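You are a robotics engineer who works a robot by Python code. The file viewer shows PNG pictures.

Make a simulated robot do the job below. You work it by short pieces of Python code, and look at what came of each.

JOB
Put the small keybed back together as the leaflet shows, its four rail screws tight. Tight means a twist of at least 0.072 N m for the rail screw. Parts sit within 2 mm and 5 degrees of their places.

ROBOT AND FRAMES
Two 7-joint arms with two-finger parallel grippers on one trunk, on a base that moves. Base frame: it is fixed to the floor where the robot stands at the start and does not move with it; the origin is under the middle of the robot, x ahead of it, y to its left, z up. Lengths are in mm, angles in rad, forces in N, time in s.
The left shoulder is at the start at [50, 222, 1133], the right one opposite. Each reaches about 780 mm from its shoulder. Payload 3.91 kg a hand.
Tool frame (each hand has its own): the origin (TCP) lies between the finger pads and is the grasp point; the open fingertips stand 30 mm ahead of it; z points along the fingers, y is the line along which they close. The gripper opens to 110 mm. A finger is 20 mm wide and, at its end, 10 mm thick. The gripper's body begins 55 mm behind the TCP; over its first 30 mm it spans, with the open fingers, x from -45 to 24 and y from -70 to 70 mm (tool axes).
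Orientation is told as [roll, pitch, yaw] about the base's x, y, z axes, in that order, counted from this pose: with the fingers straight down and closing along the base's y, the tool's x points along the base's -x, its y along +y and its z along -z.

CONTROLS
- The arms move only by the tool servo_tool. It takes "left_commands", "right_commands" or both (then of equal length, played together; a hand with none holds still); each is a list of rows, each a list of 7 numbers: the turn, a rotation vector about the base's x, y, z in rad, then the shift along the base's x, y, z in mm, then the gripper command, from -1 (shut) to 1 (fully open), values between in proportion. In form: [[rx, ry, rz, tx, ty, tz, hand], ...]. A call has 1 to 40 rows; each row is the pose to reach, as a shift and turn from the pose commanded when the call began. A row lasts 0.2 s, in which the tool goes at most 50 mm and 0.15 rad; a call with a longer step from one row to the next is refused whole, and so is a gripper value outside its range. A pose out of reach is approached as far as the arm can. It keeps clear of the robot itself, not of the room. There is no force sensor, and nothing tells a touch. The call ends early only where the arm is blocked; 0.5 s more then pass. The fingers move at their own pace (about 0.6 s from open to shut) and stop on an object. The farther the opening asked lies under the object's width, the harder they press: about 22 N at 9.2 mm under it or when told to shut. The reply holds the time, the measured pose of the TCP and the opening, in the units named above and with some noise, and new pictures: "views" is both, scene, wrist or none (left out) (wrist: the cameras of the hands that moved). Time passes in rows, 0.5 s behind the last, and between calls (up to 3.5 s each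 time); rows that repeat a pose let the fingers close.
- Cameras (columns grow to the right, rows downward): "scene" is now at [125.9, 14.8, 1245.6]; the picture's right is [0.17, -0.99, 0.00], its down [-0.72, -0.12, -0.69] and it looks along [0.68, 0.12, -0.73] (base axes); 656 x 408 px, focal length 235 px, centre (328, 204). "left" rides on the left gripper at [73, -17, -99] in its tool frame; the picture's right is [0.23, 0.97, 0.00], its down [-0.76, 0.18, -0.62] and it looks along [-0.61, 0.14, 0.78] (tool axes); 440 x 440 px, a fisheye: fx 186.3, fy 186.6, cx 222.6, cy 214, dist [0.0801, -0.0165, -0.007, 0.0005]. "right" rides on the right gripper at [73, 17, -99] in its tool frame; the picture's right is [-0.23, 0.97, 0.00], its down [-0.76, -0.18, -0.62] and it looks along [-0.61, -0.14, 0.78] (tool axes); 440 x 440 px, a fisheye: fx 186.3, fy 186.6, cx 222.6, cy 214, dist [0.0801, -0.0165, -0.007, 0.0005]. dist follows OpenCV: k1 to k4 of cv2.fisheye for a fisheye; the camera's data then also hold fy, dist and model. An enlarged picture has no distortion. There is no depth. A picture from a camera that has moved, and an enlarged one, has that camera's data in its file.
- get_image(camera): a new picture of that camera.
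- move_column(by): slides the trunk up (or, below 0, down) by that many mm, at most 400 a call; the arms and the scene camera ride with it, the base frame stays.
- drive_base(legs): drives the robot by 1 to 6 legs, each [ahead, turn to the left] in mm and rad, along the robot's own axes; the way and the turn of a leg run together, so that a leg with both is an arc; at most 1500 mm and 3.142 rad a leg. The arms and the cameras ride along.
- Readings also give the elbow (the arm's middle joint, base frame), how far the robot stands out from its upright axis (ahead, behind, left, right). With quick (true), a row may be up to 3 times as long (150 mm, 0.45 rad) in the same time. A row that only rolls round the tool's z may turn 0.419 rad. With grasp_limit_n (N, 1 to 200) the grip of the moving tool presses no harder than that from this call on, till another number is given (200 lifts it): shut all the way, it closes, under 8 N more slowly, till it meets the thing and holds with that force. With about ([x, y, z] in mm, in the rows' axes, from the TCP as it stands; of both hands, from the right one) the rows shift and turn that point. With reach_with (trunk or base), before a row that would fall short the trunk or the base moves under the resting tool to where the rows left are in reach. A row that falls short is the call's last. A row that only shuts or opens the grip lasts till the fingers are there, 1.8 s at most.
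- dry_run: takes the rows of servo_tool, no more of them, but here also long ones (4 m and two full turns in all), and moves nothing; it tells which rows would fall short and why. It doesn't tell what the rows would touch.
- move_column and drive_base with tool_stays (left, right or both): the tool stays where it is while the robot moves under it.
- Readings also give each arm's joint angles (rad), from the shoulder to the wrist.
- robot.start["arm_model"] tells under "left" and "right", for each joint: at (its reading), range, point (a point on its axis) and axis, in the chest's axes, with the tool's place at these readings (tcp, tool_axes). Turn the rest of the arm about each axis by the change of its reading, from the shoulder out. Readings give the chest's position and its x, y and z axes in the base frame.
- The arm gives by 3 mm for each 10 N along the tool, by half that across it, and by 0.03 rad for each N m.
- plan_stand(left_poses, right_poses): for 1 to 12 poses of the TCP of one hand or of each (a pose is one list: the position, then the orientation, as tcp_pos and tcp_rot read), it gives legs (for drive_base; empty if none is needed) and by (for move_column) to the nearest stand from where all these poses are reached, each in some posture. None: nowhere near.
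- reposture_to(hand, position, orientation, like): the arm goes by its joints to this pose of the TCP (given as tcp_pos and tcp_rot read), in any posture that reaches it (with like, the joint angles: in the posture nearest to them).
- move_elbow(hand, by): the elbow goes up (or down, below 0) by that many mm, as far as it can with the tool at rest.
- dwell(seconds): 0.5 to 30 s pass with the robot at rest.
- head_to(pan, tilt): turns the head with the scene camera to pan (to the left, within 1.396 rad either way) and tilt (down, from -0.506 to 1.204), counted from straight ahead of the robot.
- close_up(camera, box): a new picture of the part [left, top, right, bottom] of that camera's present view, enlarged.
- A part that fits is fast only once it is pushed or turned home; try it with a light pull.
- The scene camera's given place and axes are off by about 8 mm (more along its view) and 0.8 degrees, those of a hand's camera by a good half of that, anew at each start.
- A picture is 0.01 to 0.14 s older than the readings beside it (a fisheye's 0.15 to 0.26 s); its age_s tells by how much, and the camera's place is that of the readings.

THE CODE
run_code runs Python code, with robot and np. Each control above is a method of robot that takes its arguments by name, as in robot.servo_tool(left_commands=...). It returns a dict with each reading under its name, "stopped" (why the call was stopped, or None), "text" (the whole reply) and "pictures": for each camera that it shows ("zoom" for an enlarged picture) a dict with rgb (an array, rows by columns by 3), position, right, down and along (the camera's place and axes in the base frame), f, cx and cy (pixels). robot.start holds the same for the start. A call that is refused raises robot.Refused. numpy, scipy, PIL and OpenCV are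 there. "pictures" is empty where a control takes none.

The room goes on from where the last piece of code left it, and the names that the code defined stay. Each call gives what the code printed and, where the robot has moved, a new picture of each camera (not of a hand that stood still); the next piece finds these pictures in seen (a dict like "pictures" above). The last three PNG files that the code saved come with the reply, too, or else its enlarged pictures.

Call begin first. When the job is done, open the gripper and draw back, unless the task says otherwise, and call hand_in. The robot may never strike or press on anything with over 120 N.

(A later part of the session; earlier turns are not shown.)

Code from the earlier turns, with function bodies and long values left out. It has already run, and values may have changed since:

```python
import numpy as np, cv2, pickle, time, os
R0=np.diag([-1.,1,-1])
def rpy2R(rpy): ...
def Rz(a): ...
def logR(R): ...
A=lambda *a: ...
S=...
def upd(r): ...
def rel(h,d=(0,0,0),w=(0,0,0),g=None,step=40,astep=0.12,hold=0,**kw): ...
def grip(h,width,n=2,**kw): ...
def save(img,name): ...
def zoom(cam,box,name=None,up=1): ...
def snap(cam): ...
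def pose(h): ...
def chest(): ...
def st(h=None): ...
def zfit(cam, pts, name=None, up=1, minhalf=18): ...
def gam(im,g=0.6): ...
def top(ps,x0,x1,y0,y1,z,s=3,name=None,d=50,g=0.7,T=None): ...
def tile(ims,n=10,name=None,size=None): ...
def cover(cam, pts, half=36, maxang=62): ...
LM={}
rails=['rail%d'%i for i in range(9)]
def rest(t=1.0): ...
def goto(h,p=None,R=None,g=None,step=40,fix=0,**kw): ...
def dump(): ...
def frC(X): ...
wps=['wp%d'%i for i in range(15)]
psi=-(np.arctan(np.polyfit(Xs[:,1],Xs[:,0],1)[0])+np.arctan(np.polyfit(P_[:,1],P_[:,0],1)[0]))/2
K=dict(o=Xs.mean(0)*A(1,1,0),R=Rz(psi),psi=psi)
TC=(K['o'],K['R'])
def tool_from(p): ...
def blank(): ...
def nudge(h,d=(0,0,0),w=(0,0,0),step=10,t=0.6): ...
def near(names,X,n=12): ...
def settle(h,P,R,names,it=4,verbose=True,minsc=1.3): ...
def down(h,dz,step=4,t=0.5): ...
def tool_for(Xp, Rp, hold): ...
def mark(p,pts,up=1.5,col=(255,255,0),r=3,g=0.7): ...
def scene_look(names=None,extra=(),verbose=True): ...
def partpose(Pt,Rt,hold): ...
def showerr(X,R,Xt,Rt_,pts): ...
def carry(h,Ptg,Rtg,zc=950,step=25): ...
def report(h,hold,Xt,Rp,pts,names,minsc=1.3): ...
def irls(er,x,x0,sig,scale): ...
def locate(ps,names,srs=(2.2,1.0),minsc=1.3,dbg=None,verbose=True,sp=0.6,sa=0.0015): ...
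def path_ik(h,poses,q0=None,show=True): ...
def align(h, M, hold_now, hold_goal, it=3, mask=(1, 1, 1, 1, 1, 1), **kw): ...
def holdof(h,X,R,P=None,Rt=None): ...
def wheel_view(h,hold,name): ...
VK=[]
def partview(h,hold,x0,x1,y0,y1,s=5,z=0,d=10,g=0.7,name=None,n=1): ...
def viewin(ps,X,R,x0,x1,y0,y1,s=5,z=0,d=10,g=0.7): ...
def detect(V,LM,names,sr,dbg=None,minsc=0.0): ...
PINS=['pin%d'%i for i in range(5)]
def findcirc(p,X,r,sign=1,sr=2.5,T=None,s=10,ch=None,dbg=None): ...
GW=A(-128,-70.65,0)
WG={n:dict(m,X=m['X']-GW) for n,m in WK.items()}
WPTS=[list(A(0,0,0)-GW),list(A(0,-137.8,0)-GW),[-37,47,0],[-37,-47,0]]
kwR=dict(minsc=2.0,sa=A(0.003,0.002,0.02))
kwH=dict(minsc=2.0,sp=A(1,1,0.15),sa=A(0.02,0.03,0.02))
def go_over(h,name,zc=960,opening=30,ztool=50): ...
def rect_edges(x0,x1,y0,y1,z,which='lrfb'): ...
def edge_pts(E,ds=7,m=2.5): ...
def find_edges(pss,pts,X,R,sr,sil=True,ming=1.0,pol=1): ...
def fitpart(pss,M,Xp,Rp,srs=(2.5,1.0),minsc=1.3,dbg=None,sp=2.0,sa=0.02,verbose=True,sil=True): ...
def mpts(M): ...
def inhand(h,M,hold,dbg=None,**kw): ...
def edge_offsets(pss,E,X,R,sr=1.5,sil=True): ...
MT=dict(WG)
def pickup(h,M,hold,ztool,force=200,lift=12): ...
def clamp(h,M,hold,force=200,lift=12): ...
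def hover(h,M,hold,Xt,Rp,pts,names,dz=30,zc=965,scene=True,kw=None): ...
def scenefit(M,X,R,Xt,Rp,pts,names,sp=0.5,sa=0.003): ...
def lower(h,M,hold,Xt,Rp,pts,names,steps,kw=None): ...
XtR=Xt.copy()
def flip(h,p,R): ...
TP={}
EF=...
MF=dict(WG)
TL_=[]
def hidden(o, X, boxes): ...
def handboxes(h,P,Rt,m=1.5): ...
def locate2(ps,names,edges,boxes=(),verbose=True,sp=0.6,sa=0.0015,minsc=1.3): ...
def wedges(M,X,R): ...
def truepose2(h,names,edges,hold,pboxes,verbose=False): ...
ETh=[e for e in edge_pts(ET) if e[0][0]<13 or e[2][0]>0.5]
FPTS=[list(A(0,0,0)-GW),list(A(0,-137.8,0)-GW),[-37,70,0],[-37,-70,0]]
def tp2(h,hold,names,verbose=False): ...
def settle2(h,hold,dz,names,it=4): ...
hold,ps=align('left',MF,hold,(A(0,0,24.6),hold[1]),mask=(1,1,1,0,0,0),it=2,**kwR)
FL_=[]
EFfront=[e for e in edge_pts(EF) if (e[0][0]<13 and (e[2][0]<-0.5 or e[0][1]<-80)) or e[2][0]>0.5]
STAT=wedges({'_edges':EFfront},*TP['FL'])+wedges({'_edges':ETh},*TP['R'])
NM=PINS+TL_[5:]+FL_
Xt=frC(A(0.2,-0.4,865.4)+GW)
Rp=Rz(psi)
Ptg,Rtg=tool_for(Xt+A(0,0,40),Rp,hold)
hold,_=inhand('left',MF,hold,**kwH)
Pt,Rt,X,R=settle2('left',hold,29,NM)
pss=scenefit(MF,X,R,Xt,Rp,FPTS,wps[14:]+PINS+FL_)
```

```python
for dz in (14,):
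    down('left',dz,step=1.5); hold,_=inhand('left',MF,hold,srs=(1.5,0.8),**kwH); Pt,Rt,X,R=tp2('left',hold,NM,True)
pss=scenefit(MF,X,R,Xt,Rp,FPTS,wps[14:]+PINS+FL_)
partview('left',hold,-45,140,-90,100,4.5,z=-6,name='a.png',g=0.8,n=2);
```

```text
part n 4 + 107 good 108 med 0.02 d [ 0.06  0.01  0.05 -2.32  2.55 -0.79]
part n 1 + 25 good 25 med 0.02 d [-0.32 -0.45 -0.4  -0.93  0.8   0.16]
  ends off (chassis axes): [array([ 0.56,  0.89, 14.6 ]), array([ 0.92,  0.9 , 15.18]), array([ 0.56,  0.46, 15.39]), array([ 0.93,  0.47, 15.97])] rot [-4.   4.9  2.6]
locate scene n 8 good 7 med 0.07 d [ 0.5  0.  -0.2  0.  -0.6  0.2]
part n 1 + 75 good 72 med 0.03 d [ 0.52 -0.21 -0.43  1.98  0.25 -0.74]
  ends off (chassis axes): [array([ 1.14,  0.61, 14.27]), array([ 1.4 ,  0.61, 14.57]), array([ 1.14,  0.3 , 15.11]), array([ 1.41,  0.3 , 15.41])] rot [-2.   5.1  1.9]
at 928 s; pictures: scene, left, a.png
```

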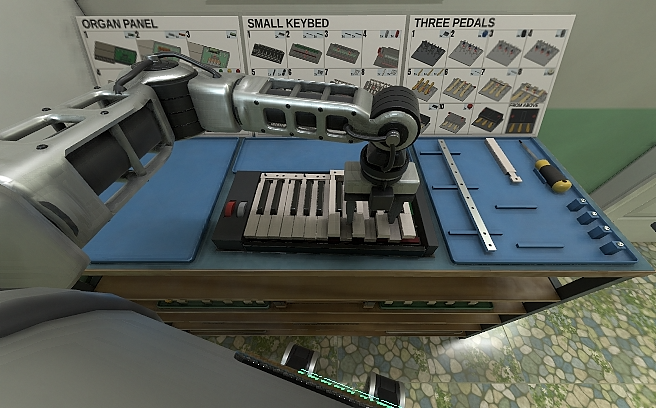

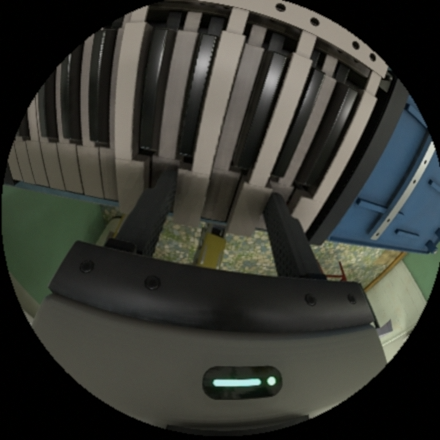

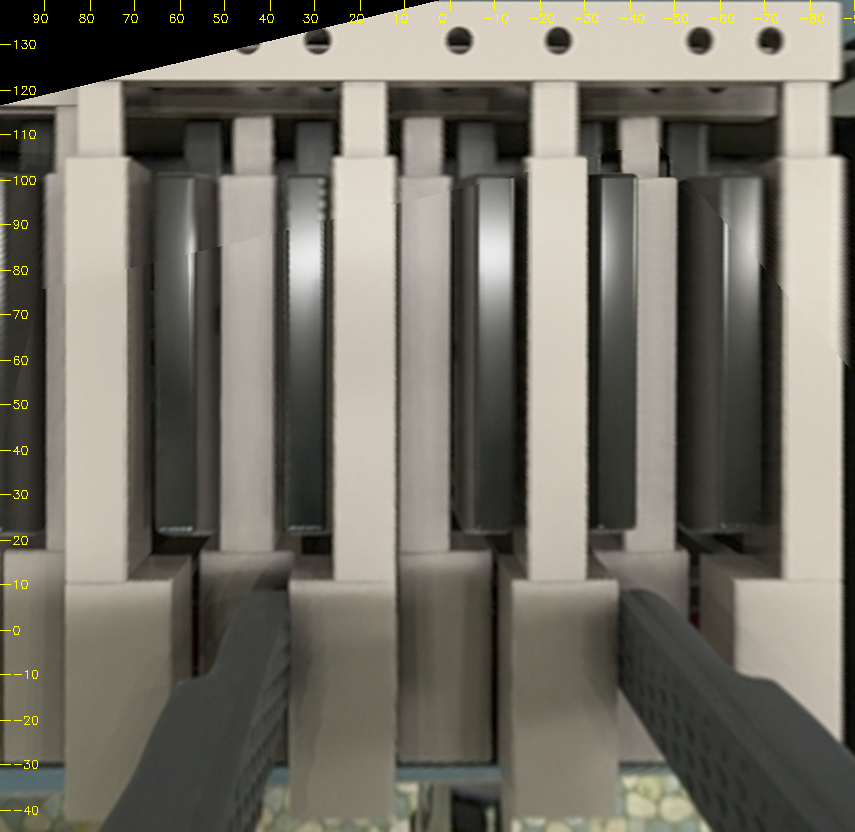

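```python
nudge('left',[-1,-0.7,0]); Pt,Rt,X,R=tp2('left',hold,NM,True)
down('left',6,step=1); hold,_=inhand('left',MF,hold,srs=(1.5,0.8),**kwH); Pt,Rt,X,R=tp2('left',hold,NM,True)
if abs(X[2]-Xt[2]-9.3)<1.3:
    down('left',X[2]-Xt[2]-5.2,step=1); hold,_=inhand('left',MF,hold,srs=(1.5,0.8),**kwH); Pt,Rt,X,R=tp2('left',hold,NM,True)
partview('left',hold,-45,140,-90,100,3.5,z=0,name='a.png',g=0.8,n=2);
```

```text
part n 1 + 26 good 27 med 0.03 d [-0.65  0.01 -0.02 -0.24  1.28 -0.77]
  ends off (chassis axes): [array([-0.75, -0.18, 14.75]), array([-0.31, -0.17, 15.44]), array([-0.74, -0.69, 15.49]), array([-0.3 , -0.69, 16.18])] rot [-4.8  4.6  3.1]
part n 4 + 104 good 107 med 0.02 d [ 0.04  0.01 -0.02 -0.46  0.32 -0.02]
part n 1 + 25 good 26 med 0.02 d [-0.39 -0.5  -0.13 -1.25  1.3  -0.94]
  ends off (chassis axes): [array([-0.3 , -0.1 ,  8.78]), array([ 0.09, -0.1 ,  9.42]), array([-0.3 , -0.56,  9.65]), array([ 0.1 , -0.56, 10.3 ])] rot [-4.4  5.4  2.8]
part n 4 + 105 good 104 med 0.03 d [ 0.06 -0.01 -0.05 -0.12  0.34 -0.01]
part n 1 + 26 good 27 med 0.02 d [-0.56 -0.46 -0.29 -0.86  0.64 -0.08]
  ends off (chassis axes): [array([-0.84, -0.1 ,  3.88]), array([-0.5 , -0.09,  4.59]), array([-0.84, -0.5 ,  4.8 ]), array([-0.49, -0.5 ,  5.52])] rot [-4.9  5.8  2.5]
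at 933 s; pictures: scene, left, a.png
```

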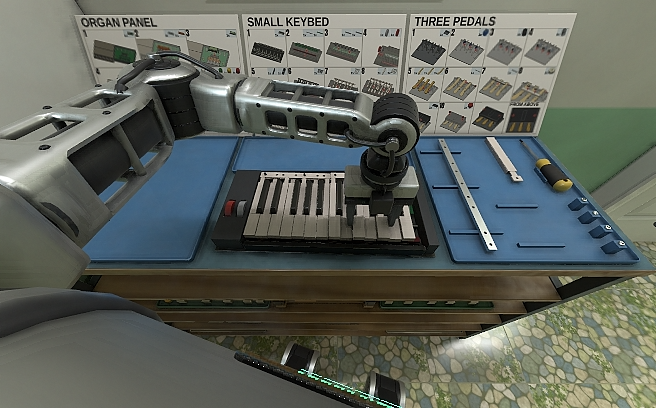

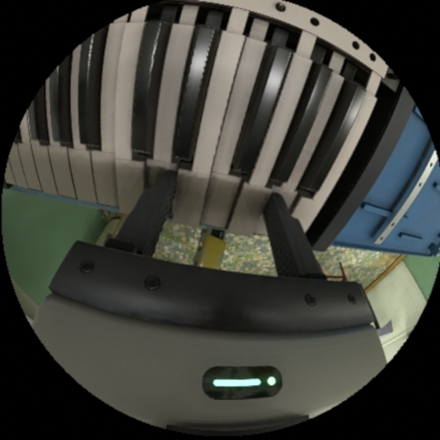

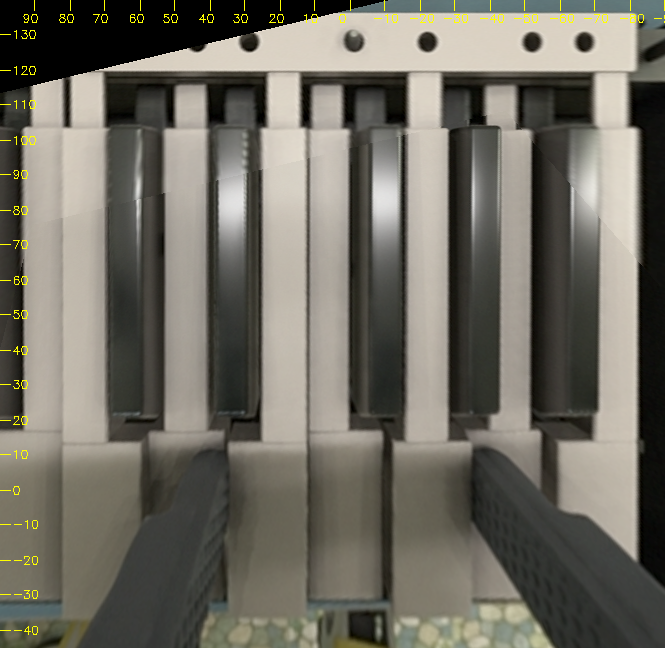

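```python
grip('left',75,n=3); rest(1.0); rel('left',[0,0,25],step=5); rel('left',[0,0,40],g=1); rest()
ps=cover('left',[LM[n]['X'] for n in wps[14:]+PINS+FL_]+[Xt+Rp@q for q in mpts(MF)]+[e[0] for e in STAT],48,64); locate2(ps,PINS+FL_,wedges({'_edges':EFfront},*TP['FL']))
goto('left',[420,150,1080],rpy2R([0,0,1.0])); goto('left',[385,131,1080],rpy2R([0,0,0.5])); rest()
pss=scene_look(wps[14:]+PINS+FL_,extra=[Xt+Rp@q for q in mpts(MF)])
TP['FR']=fitpart([ps,pss],MF,Xt,Rp,minsc=2.0,sp=1,sa=0.005,srs=(1.0,0.5)); showerr(*TP['FR'],frC(A(0,0,865.4)+GW),Rz(psi),FPTS)
top(pss,-180,20,-200,240,865.4,3,'a.png',d=20,T=TC,g=0.9); dump()
r=upd(robot.drive_base(legs=[[0,0.55]])); rest(); print(S['robot x, y, heading'],chest()[0]); st()
upd(robot.head_to(pan=-0.25,tilt=0.9));
```

```text
part n 4 + 16 good 20 med 0.03 d [-0.68 -0.05  0.21  0.04  0.44  0.52]
locate scene n 11 good 11 med 0.09 d [ 0.4 -0.1 -0.  -0.  -0.4  0.4]
part n 14 + 211 good 223 med 0.06 d [-0.51 -0.24 -0.05 -2.55  2.17  1.94]
  ends off (chassis axes): [array([-0.44, -0.41, -0.5 ]), array([-0.17, -0.41, -0.14]), array([-0.43, -0.73, -0.16]), array([-0.16, -0.73,  0.21])] rot [-2.6  2.2  1.9]
[76.4, -63.4, 0.426] [   0.534   -0.406 1149.9  ]
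left [ 262.5  312.6 1079.8] [-0.003 -0.001  1.05 ] w 109.6 q [ 1.7   1.11 -1.24  2.19 -1.26  1.89 -1.2 ] elb [  75.  515. 1173.]
right [ 428.6 -242.8 1070. ] [ 0.002 -0.001  0.449] w 109.9 q [ 1.64  1.32 -1.26  2.02  1.76 -1.9   0.53] elb [ 260. -456. 1160.]
at 949 s; pictures: scene, right, left, a.png
```

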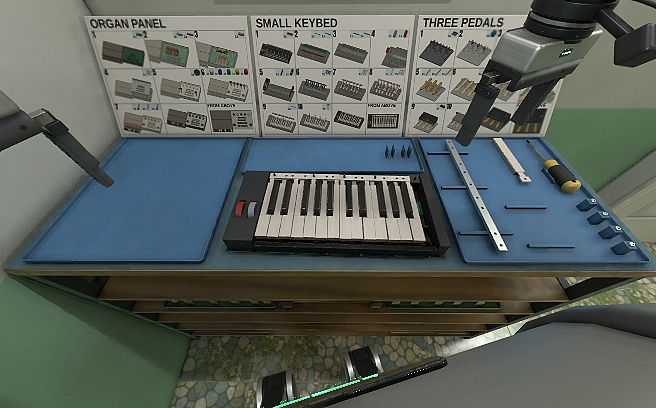

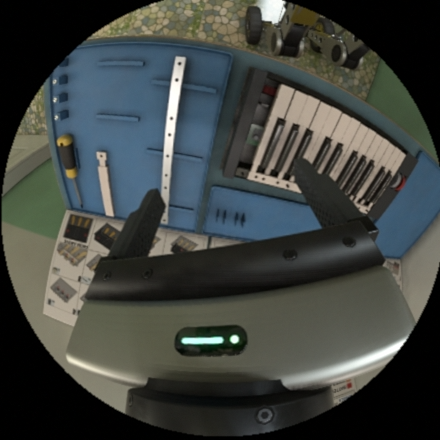

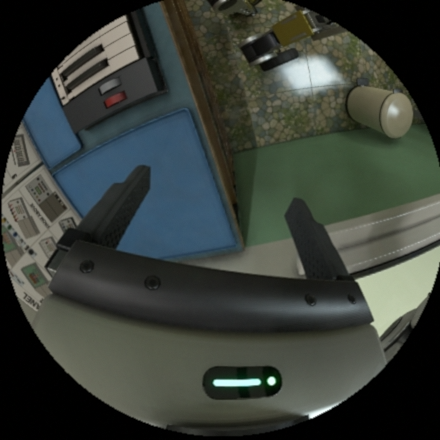

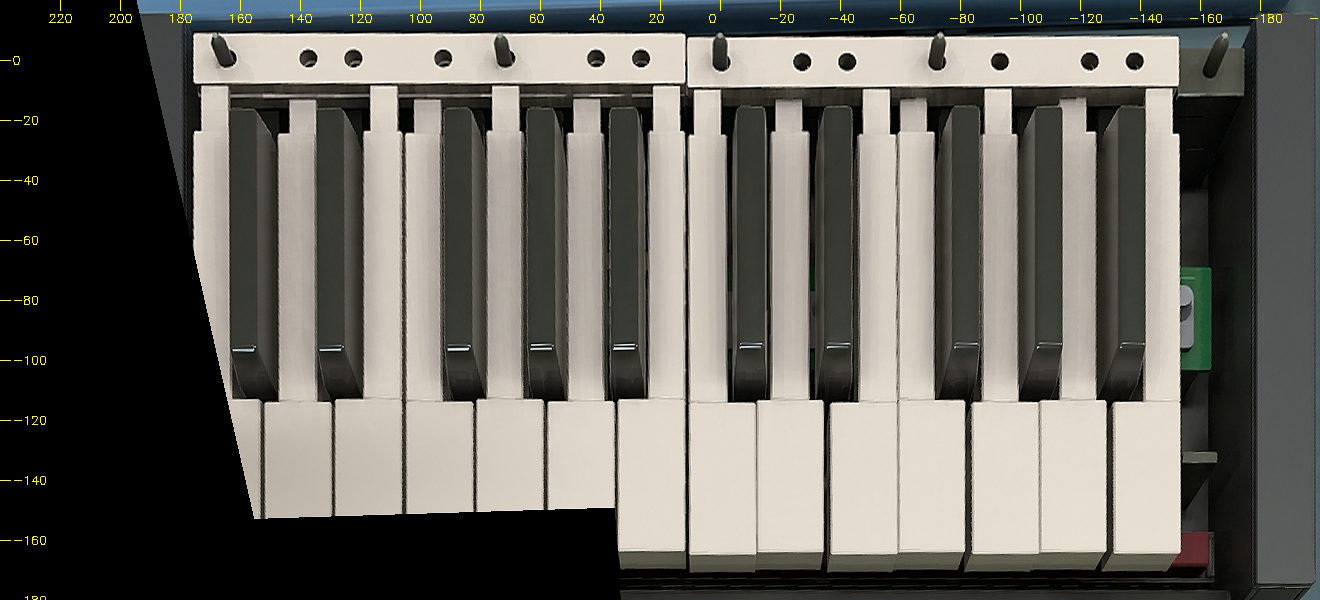

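```python
GK=A(-62,0,0)
EK=rect_edges(-165,-24.7,-11.3,11.3,0,'lrfb')+rect_edges(-8.25,8.25,-11.3,11.3,0,'lrb')
EK=[(a-GK,b-GK,n) for a,b,n in EK]
MK={'h':dict(X=-GK,r=3.0,sign=0),'_edges':edge_pts(EK,ds=5)}
Xk,Rk=fitpart(VK,MK,A(525,-480,837.5)+Rz(np.pi-0.015)@GK,Rz(np.pi-0.015),minsc=2.0,sa=A(0.002,0.002,0.02),srs=(4,2,1)); print(Xk,logR(Rk@Rz(np.pi)))
Rk=Rz(np.arctan2(Rk[1,0],Rk[0,0])); Rg=Rk@rpy2R([0,0,np.pi])
path_ik('right',[(Xk+A(0,0,100),Rg),(Xk+A(0,0,24),Rg)])
grip('right',30,n=1); carry('right',Xk+A(0,0,50),Rg,zc=960); st('right')
hold,ps=align('right',MK,holdof('right',Xk,Rk),(A(0,0,50),Rg.T@Rk),mask=(1,1,0,1,1,1),srs=(3,1.2),**kwR); print(hold[0])
P,Rt=tool_from(ps[0]); edge_offsets([ps],EK,*partpose(P,Rt,hold),sil=False)
partview('right',hold,-110,80,-25,25,3.5,z=0,name='a.png',g=1,n=2);
```

```text
part n 3 + 143 good 146 med 0.08 d [-0.51 -1.16 -0.31 -0.23 -1.38 -2.2 ]
[ 586.484 -482.086  837.193] [-0.    -0.001 -0.017]
[ 586. -482.  937.] [ 1.43  1.14 -1.41  0.76  1.51 -1.55 -0.12] err 0.0002 elb [ 304. -424. 1133.]
[ 586. -482.  861.] [ 1.26  1.08 -1.42  0.67  1.57 -1.38 -0.16] err 0.0002 elb [ 311. -412. 1105.]
right [ 587.  -480.6  887.7] [-0.001 -0.005 -0.014] w 30.5 q [ 1.26  1.1  -1.31  0.72  1.49 -1.45 -0.14] elb [ 306. -419. 1111.]
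part n 1 + 30 good 31 med 0.01 d [ 0.15 -0.49  0.37 -0.02  0.02  0.86]
 err [0.34 1.97 0.  ] [-1.1 -5.   2.3]
 err [0.29 0.05 0.  ] [-1.1 -5.   3.7]
[ 0.539 -0.006 50.35 ]
[-103.    11.3    0. ] [0. 1. 0.] 19 0.01
[-103.   -11.3    0. ] [ 0. -1.  0.] 19 0.12
[ 37.3 -11.3   0. ] [1. 0. 0.] 3 -0.15
[53.8 11.3  0. ] [0. 1. 0.] 2 -0.08
[ 53.8 -11.3   0. ] [ 0. -1.  0.] 2 -0.08
[ 70.2 -11.3   0. ] [1. 0. 0.] 3 0.0
at 956 s; pictures: scene, right, a.png
```

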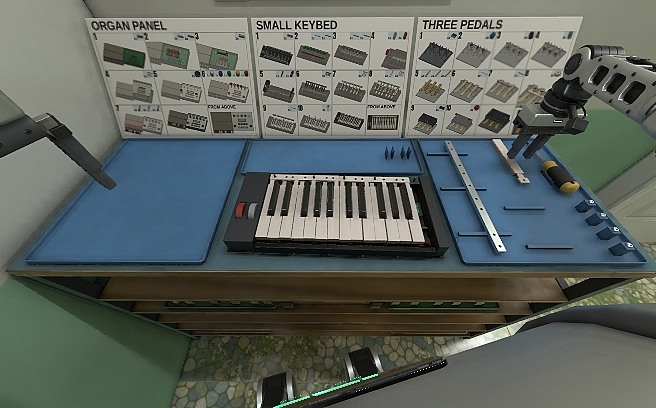

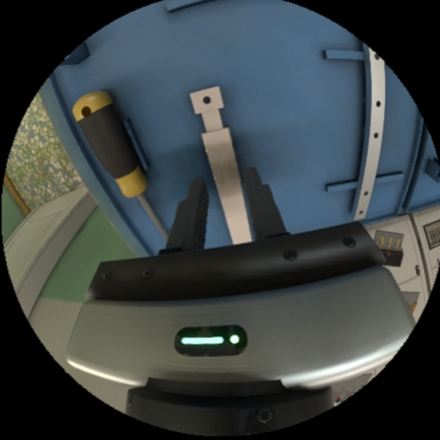

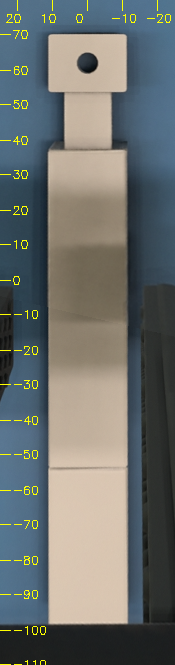

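```python
kwS1=dict(minsc=2.0,sp=A(1,1,0.15),sa=A(0.003,0.006,0.02))
down('right',26,step=3); hold=(hold[0]-A(0,0,26),hold[1]); hold,ps=inhand('right',MK,hold,**kwR); print(hold[0],pose('right')[0])
grip('right',0,n=2,grasp_limit_n=15); rest(); st('right'); rel('right',[0,0,12],step=2); rest()
hold,ps=inhand('right',MK,hold,**kwS1); print(hold[0],logR(R0.T@Rz(np.pi)@hold[1])*1e3)
FR_=[]
for i in(1,2,4,5,6): LM['fR%d'%i]=dict(X=TP['FR'][0]+TP['FR'][1]@WG['h%d'%i]['X'],r=3.0,sign=0,k=1.5); FR_.append('fR%d'%i)
STAT=wedges({'_edges':[e for e in edge_pts(EF) if (e[0][1]<-80 and e[2][1]<0) or e[2][0]>0.5]},*TP['FR'])
NM=PINS+FR_+FL_; FB=[((-106,-13.5,-12),(72,13.5,0))]
Xt=frC(A(0,-165.2,865.4)+GK); Rp=Rz(psi-0.002); FPTS=[list(-GK),[-103,0,0]]
rel('right',[0,0,100],step=20); goto('right',[500,-330,965],step=25)
Ptg,Rtg=tool_for(Xt+A(0,0,35),Rp,hold); carry('right',Ptg,Rtg,zc=965); st('right')
hold,_=inhand('right',MK,hold,**kwS1)
Pt,Rt,X,R=settle2('right',hold,35,NM,it=1); down('right',19)
Pt,Rt,X,R=settle2('right',hold,16,NM)
pss=scenefit(MK,X,R,Xt,Rp,FPTS,PINS+FL_+FR_,sa=0.002)
partview('right',hold,-110,80,-25,45,4,z=-6,name='a.png',g=0.8,n=2);
```

```text
part n 1 + 24 good 25 med 0.02 d [ 0.5   0.38  0.15 -0.01  0.01 -0.46]
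[ 0.043  0.386 24.2  ] [ 585.867 -482.736  860.2  ]
right [ 585.8 -482.8  860.3] [-0.     0.004 -0.014] w 21.4 q [ 1.21  1.06 -1.3   0.64  1.5  -1.41 -0.18] elb [ 313. -410. 1100.]
part n 1 + 24 good 22 med 0.02 d [ 0.16 -0.64  0.    0.   -0.01  6.09]
[-0.126 -0.254 24.196] [-0.956 -5.016  1.982]
right [ 438.6 -191.5  925.2] [-0.003 -0.007  3.098] w 21.4 q [ 1.14  1.18 -1.22  2.04  1.42 -1.6  -2.03] elb [ 283. -436. 1107.]
part n 1 + 22 good 17 med 0.18 d [-0.03 -0.64 -0.01 -0.08  0.6   8.48]
part n 8 + 0 good 8 med 0.05 d [-0.4  -1.14  0.35 -0.86  0.42 -0.96]
  ends off (chassis axes): [array([ 1.04, -0.33, 34.52]), array([ 1.04, -1.33, 34.94])] rot [3.9 2.4 6.1]
  ends off (chassis axes): [array([ 1.13,  0.22, 34.45]), array([ 1.13,  0.56, 35.19])] rot [ 3.9  4.3 -2.1]
part n 8 + 0 good 8 med 0.06 d [-1.15  0.13 -0.08 -1.27  1.07 -0.29]
  ends off (chassis axes): [array([ 0.23,  0.53, 15.3 ]), array([ 0.24,  0.92, 15.78])] rot [ 4.3  2.8 -2.4]
  ends off (chassis axes): [array([ 0.31, -0.62, 15.52]), array([ 0.31, -0.22, 16.34])] rot [ 3.8  4.8 -2.4]
  ends off (chassis axes): [array([ 0.2 , -0.63, 15.84]), array([ 0.2 , -0.22, 14.76])] rot [ 4.1 -6.7 -2.5]
  ends off (chassis axes): [array([ 0.31, -0.58, 15.38]), array([ 0.31, -0.16, 15.91])] rot [-4.3  3.4 -2.5]
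locate scene n 15 good 13 med 0.08 d [ 0.4  0.1 -0.2 -0.2 -0.8  0.2]
part n 0 + 28 good 28 med 0.02 d [-0.01 -0.23  0.12 -0.06 -0.85 -1.65]
  ends off (chassis axes): [array([ 0.31, -0.91, 15.55]), array([ 0.31, -0.22, 15.94])] rot [-4.3  2.5 -4.2]
at 980 s; pictures: scene, right, a.png
```

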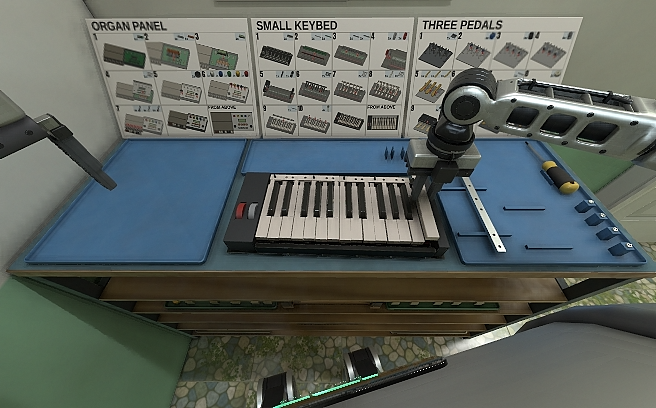

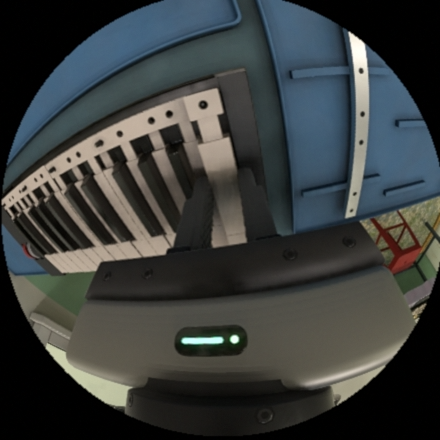

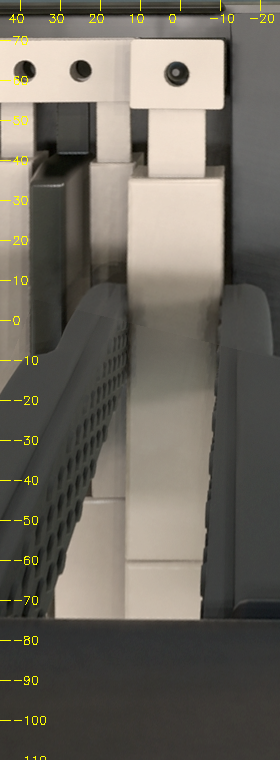

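```python
X,R=S['fit']; hold=(Rt.T@(X-Pt),Rt.T@R)
down('right',6,step=1); Pt,Rt,X,R=tp2('right',hold,NM,True)
if X[2]-Xt[2]<11:
    down('right',X[2]-Xt[2]-5.2,step=1); Pt,Rt,X,R=tp2('right',hold,NM,True)
pss=scenefit(MK,X,R,Xt,Rp,FPTS,PINS+FL_+FR_,sa=0.002)
a=partview('right',hold,-80,80,-25,45,4,z=0,g=0.8,n=2); b=zfit('scene',[frC([-170,-130,860]),frC([10,-200,880])])['rgb']; tile([a,b],2,'a.png');
```

```text
part n 10 + 0 good 10 med 0.07 d [-0.98 -0.59  0.48 -1.08  0.89 -0.38]
  ends off (chassis axes): [array([ 0.34, -0.92,  9.89]), array([ 0.34, -0.7 ,  9.71])] rot [-4.1 -0.9 -1.4]
part n 6 + 0 good 6 med 0.09 d [-0.74 -0.46  0.63  0.42  0.71 -0.06]
  ends off (chassis axes): [array([ 0.34, -0.55,  5.05]), array([ 0.34, -0.74,  5.05])] rot [-2.2  0.1  1.1]
locate scene n 12 good 12 med 0.1 d [ 0.3  0.1 -0.1 -0.1 -0.7  0.3]
part n 0 + 30 good 30 med 0.02 d [ 0.31  0.2   0.2   0.02 -0.42 -0.15]
  ends off (chassis axes): [array([ 0.65, -0.35,  5.28]), array([ 0.65, -0.51,  5.21])] rot [-2.1 -0.3  1. ]
at 984 s; pictures: scene, right, a.png
```

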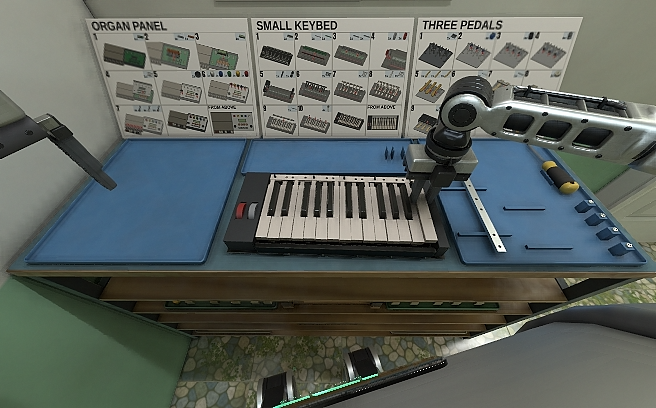

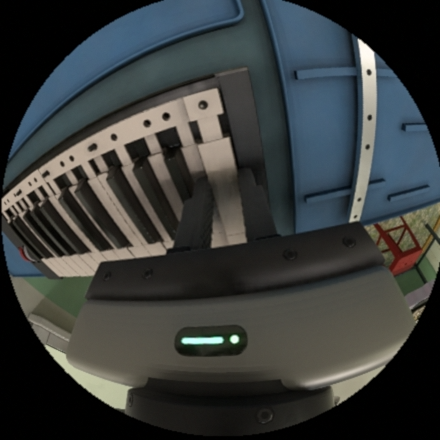

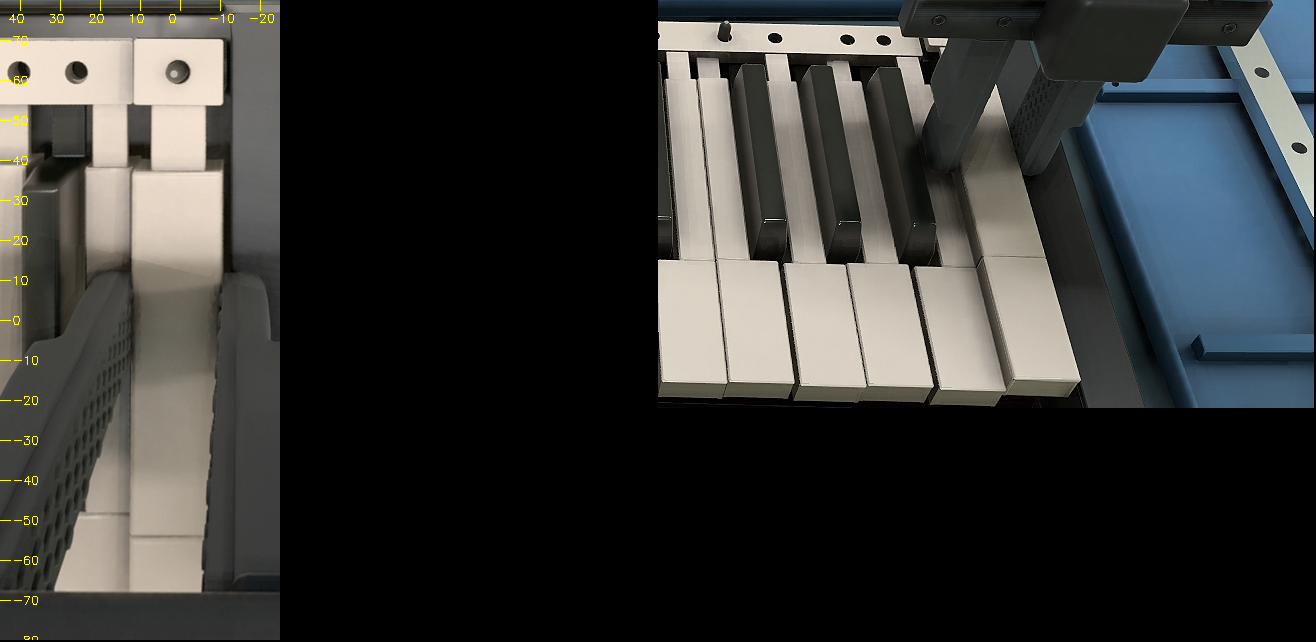

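```python
grip('right',26,n=3); rest(1.0); rel('right',[0,0,25],step=4); rel('right',[0,0,40]); rest()
XtK,RpK=Xt.copy(),Rp.copy()
ps=cover('right',[LM[n]['X'] for n in NM[2:10]]+[Xt+Rp@q for q in mpts(MK)],48,64); locate2(ps,NM,[])
Xr=np.array([LM[n]['X'] for n in rails]); Or=Xr.mean(0); yr=np.arctan(np.polyfit(Xr[:,0],Xr[:,1],1)[0]); Rr=Rz(yr); Or[2]=841.2
MR={'r%d'%i:dict(X=A(x,0,0),r=2.9,sign=0) for i,x in enumerate([164.9,137.85,71.9,42,0,-42,-71.9,-137.85,-164.9])}; print(((Xr-Or)@Rr)[:,0].round(2))
Rg=Rr@rpy2R([0,0,0]); grip('right',26,n=1); carry('right',Or+A(0,0,50),Rg,zc=950); st('right')
pss=scene_look(PINS+FL_+FR_,extra=[Xt+Rp@q for q in mpts(MK)])
TP['K']=fitpart([ps,pss],MK,Xt,Rp,minsc=2.0,sp=1,sa=0.005,srs=(1.0,0.5)); showerr(*TP['K'],frC(A(0,-164.9,865.4)+GK),Rz(psi),FPTS)
top(pss,-180,20,-200,240,865.4,3,'a.png',d=20,T=TC,g=0.9)
dbg=[]; hold,ps=inhand('right',MR,holdof('right',Or,Rr),dbg=dbg,**kwR); tile(dbg,9,'b.png',110)
hold,ps=align('right',MR,hold,(A(0,0,50),R0),mask=(1,1,0,1,1,1),**kwR); print(hold[0])
```

```text
part n 8 + 0 good 5 med 0.21 d [-0.41  0.71  0.13  0.59  0.51  0.77]
[ 164.95  138.01   71.8    41.99   -0.09  -42.03  -72.   -137.88 -164.74]
right [ 503.4 -334.   892. ] [-0.007 -0.005 -0.005] w 25.9 q [ 0.99  1.34 -1.12  1.66  1.43 -1.46  0.55] elb [ 245. -461. 1113.]
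locate scene n 15 good 9 med 0.23 d [ 0.8 -0.5 -0.7  0.5 -0.6 -1.7]
part n 2 + 28 good 30 med 0.02 d [ 0.1  -1.21 -0.03 -0.95 -1.42  3.62]
  ends off (chassis axes): [array([ 0.14, -1.4 ,  0.06]), array([ 0.14, -1.67, -0.18])] rot [-0.9 -1.4  1.6]
part n 5 + 0 good 5 med 0.04 d [ 0.41 -0.91  1.03 -0.   -0.02  0.32]
part n 5 + 0 good 5 med 0.03 d [-0.03 -0.02  0.    0.    0.13  0.05]
 err [-0.05  1.68 -0.  ] [-7.  -5.1  1.4]
 err [-0.56 -0.08 -0.  ] [3.2 2.7 2.2]
[-0.688 -0.07  49.421]
at 998 s; pictures: scene, right, a.png, b.png
```

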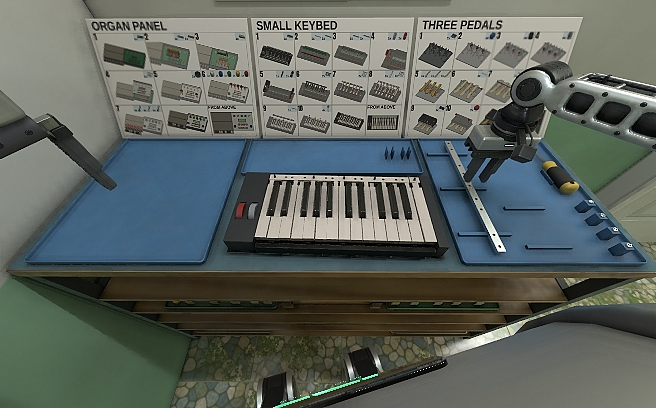

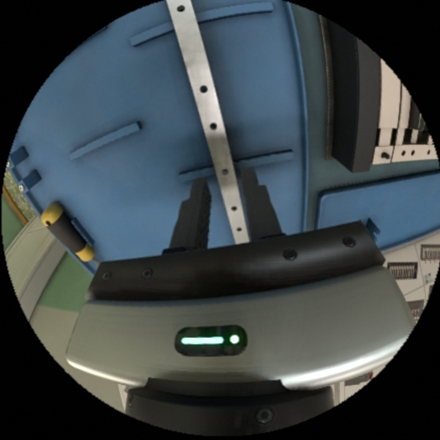

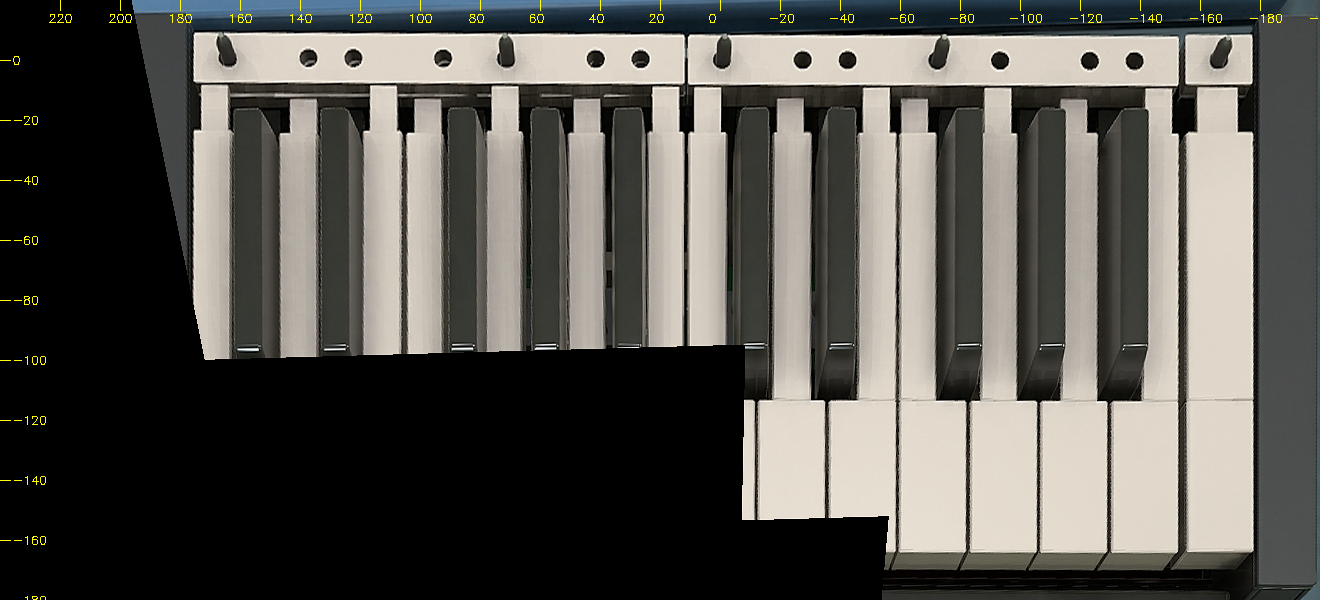

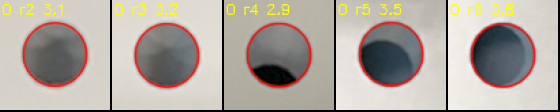

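```python
rest(0.5); st()
a=snap('scene'); b=snap('right')
save(cv2.resize(gam(a['rgb'],0.8),None,fx=2,fy=2,interpolation=cv2.INTER_CUBIC),'a.png')
save(cv2.resize(gam(b['rgb'],0.8),None,fx=2,fy=2,interpolation=cv2.INTER_CUBIC),'b.png')
print(S['text'][:1500])
```

```text
left [ 261.5  312.8 1080.9] [-0.003 -0.001  1.05 ] w 109.6 q [ 1.69  1.11 -1.25  2.2  -1.27  1.88 -1.2 ] elb [  75.  513. 1175.]
right [ 502.5 -335.9  890.7] [ 0.008  0.011 -0.005] w 25.9 q [ 0.99  1.34 -1.12  1.64  1.45 -1.47  0.52] elb [ 245. -461. 1113.]
time_s: 998.9
left_tcp_pos: [272.3, 293.5, 1080.9]
left_tcp_rot: [-0.003, -0.001, 1.237]
left_width: 109.6
left_joint angles: [1.686, 1.112, -1.25, 2.196, -1.274, 1.876, -1.199]
left_elbow: [51.3, 455.9, 1175.4]
right_tcp_pos: [629.7, -299.1, 890.7]
right_tcp_rot: [0.008, 0.011, 0.182]
right_width: 25.9
right_joint angles: [0.993, 1.339, -1.119, 1.637, 1.45, -1.47, 0.525]
right_elbow: [400.1, -469.7, 1113.3]
trunk travel left (down, up): [-396.0, 87.0]
robot x, y, heading: [76.4, -63.4, 0.426]
stands out: [454.0, 293.0, 546.0, 566.0]
chest position: [73.6, -64.6, 1153.5]
chest axes: [[0.9082, 0.4186, 0.0], [-0.4186, 0.9082, 0.0], [0.0, 0.0, 1.0]]
head pan, tilt: [-0.248, 0.899]
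at 999 s; pictures: scene, a.png, b.png
```

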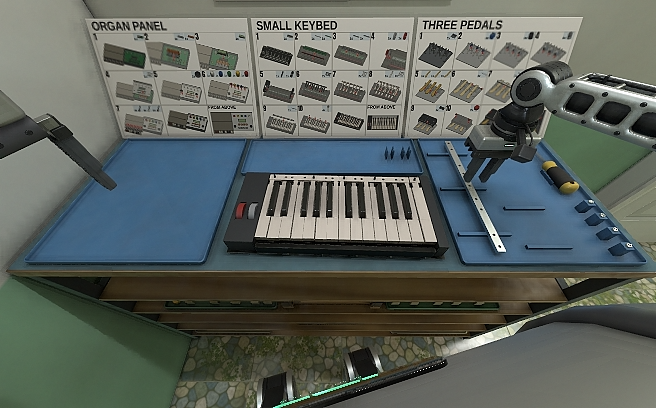

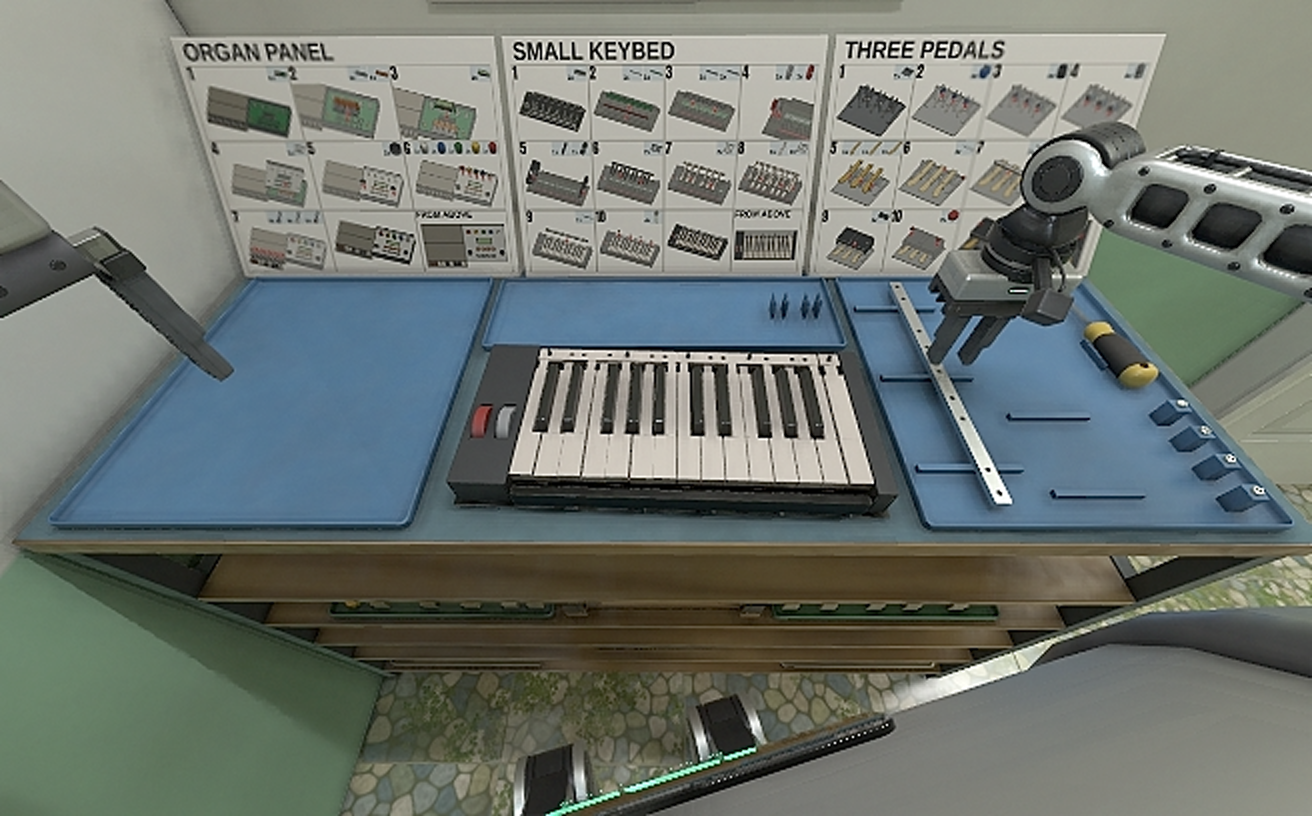

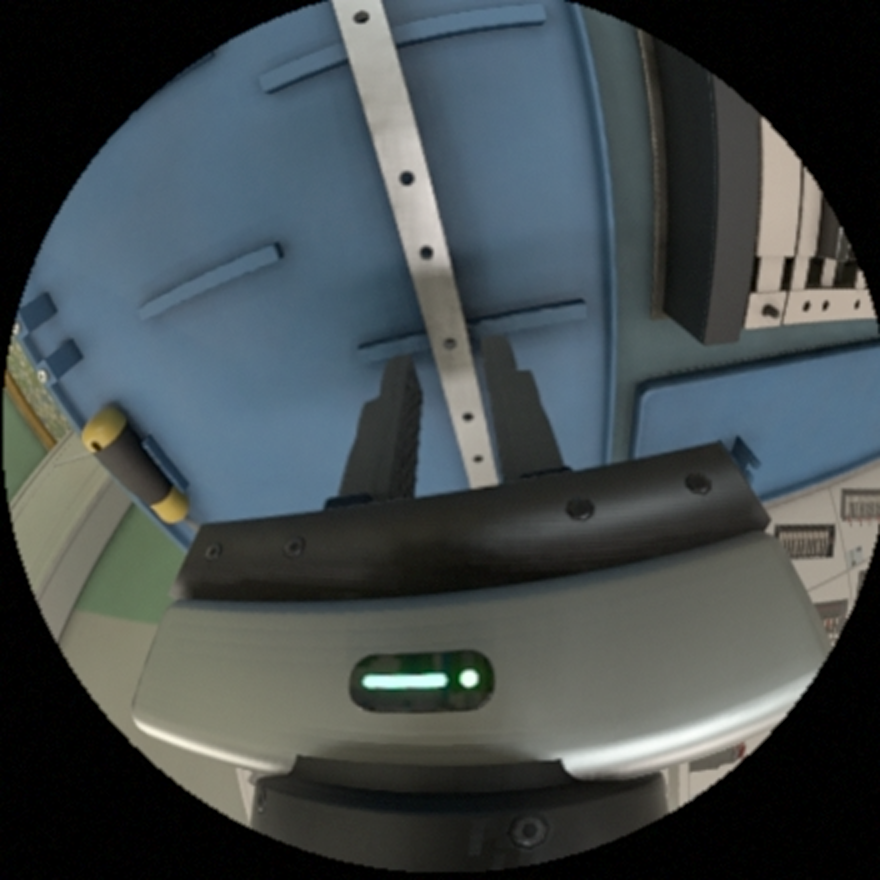

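```python
pss=scene_look(PINS,extra=[frC(A(x,y,865)) for x in (-150,-80,0) for y in (-175,-120,-60,0,60,120,175)])
im=top(pss,-165,20,-200,-60,865.4,6,None,10,0.8,T=TC); save(im,'a.png')
z=zoom('scene',[258,103,338,140],'b.png',up=2)
z=zoom('scene',[330,103,410,140],'c.png',up=2)
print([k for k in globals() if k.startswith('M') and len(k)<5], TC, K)
```

```text
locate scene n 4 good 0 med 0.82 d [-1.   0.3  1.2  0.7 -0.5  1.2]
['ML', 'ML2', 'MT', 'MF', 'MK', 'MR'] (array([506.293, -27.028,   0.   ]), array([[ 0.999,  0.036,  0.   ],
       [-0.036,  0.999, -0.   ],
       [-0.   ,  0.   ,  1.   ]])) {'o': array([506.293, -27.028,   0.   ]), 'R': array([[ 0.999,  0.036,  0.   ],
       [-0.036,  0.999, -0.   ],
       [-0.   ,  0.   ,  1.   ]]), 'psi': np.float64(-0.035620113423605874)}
at 999 s; pictures: a.png, b.png, c.png
```

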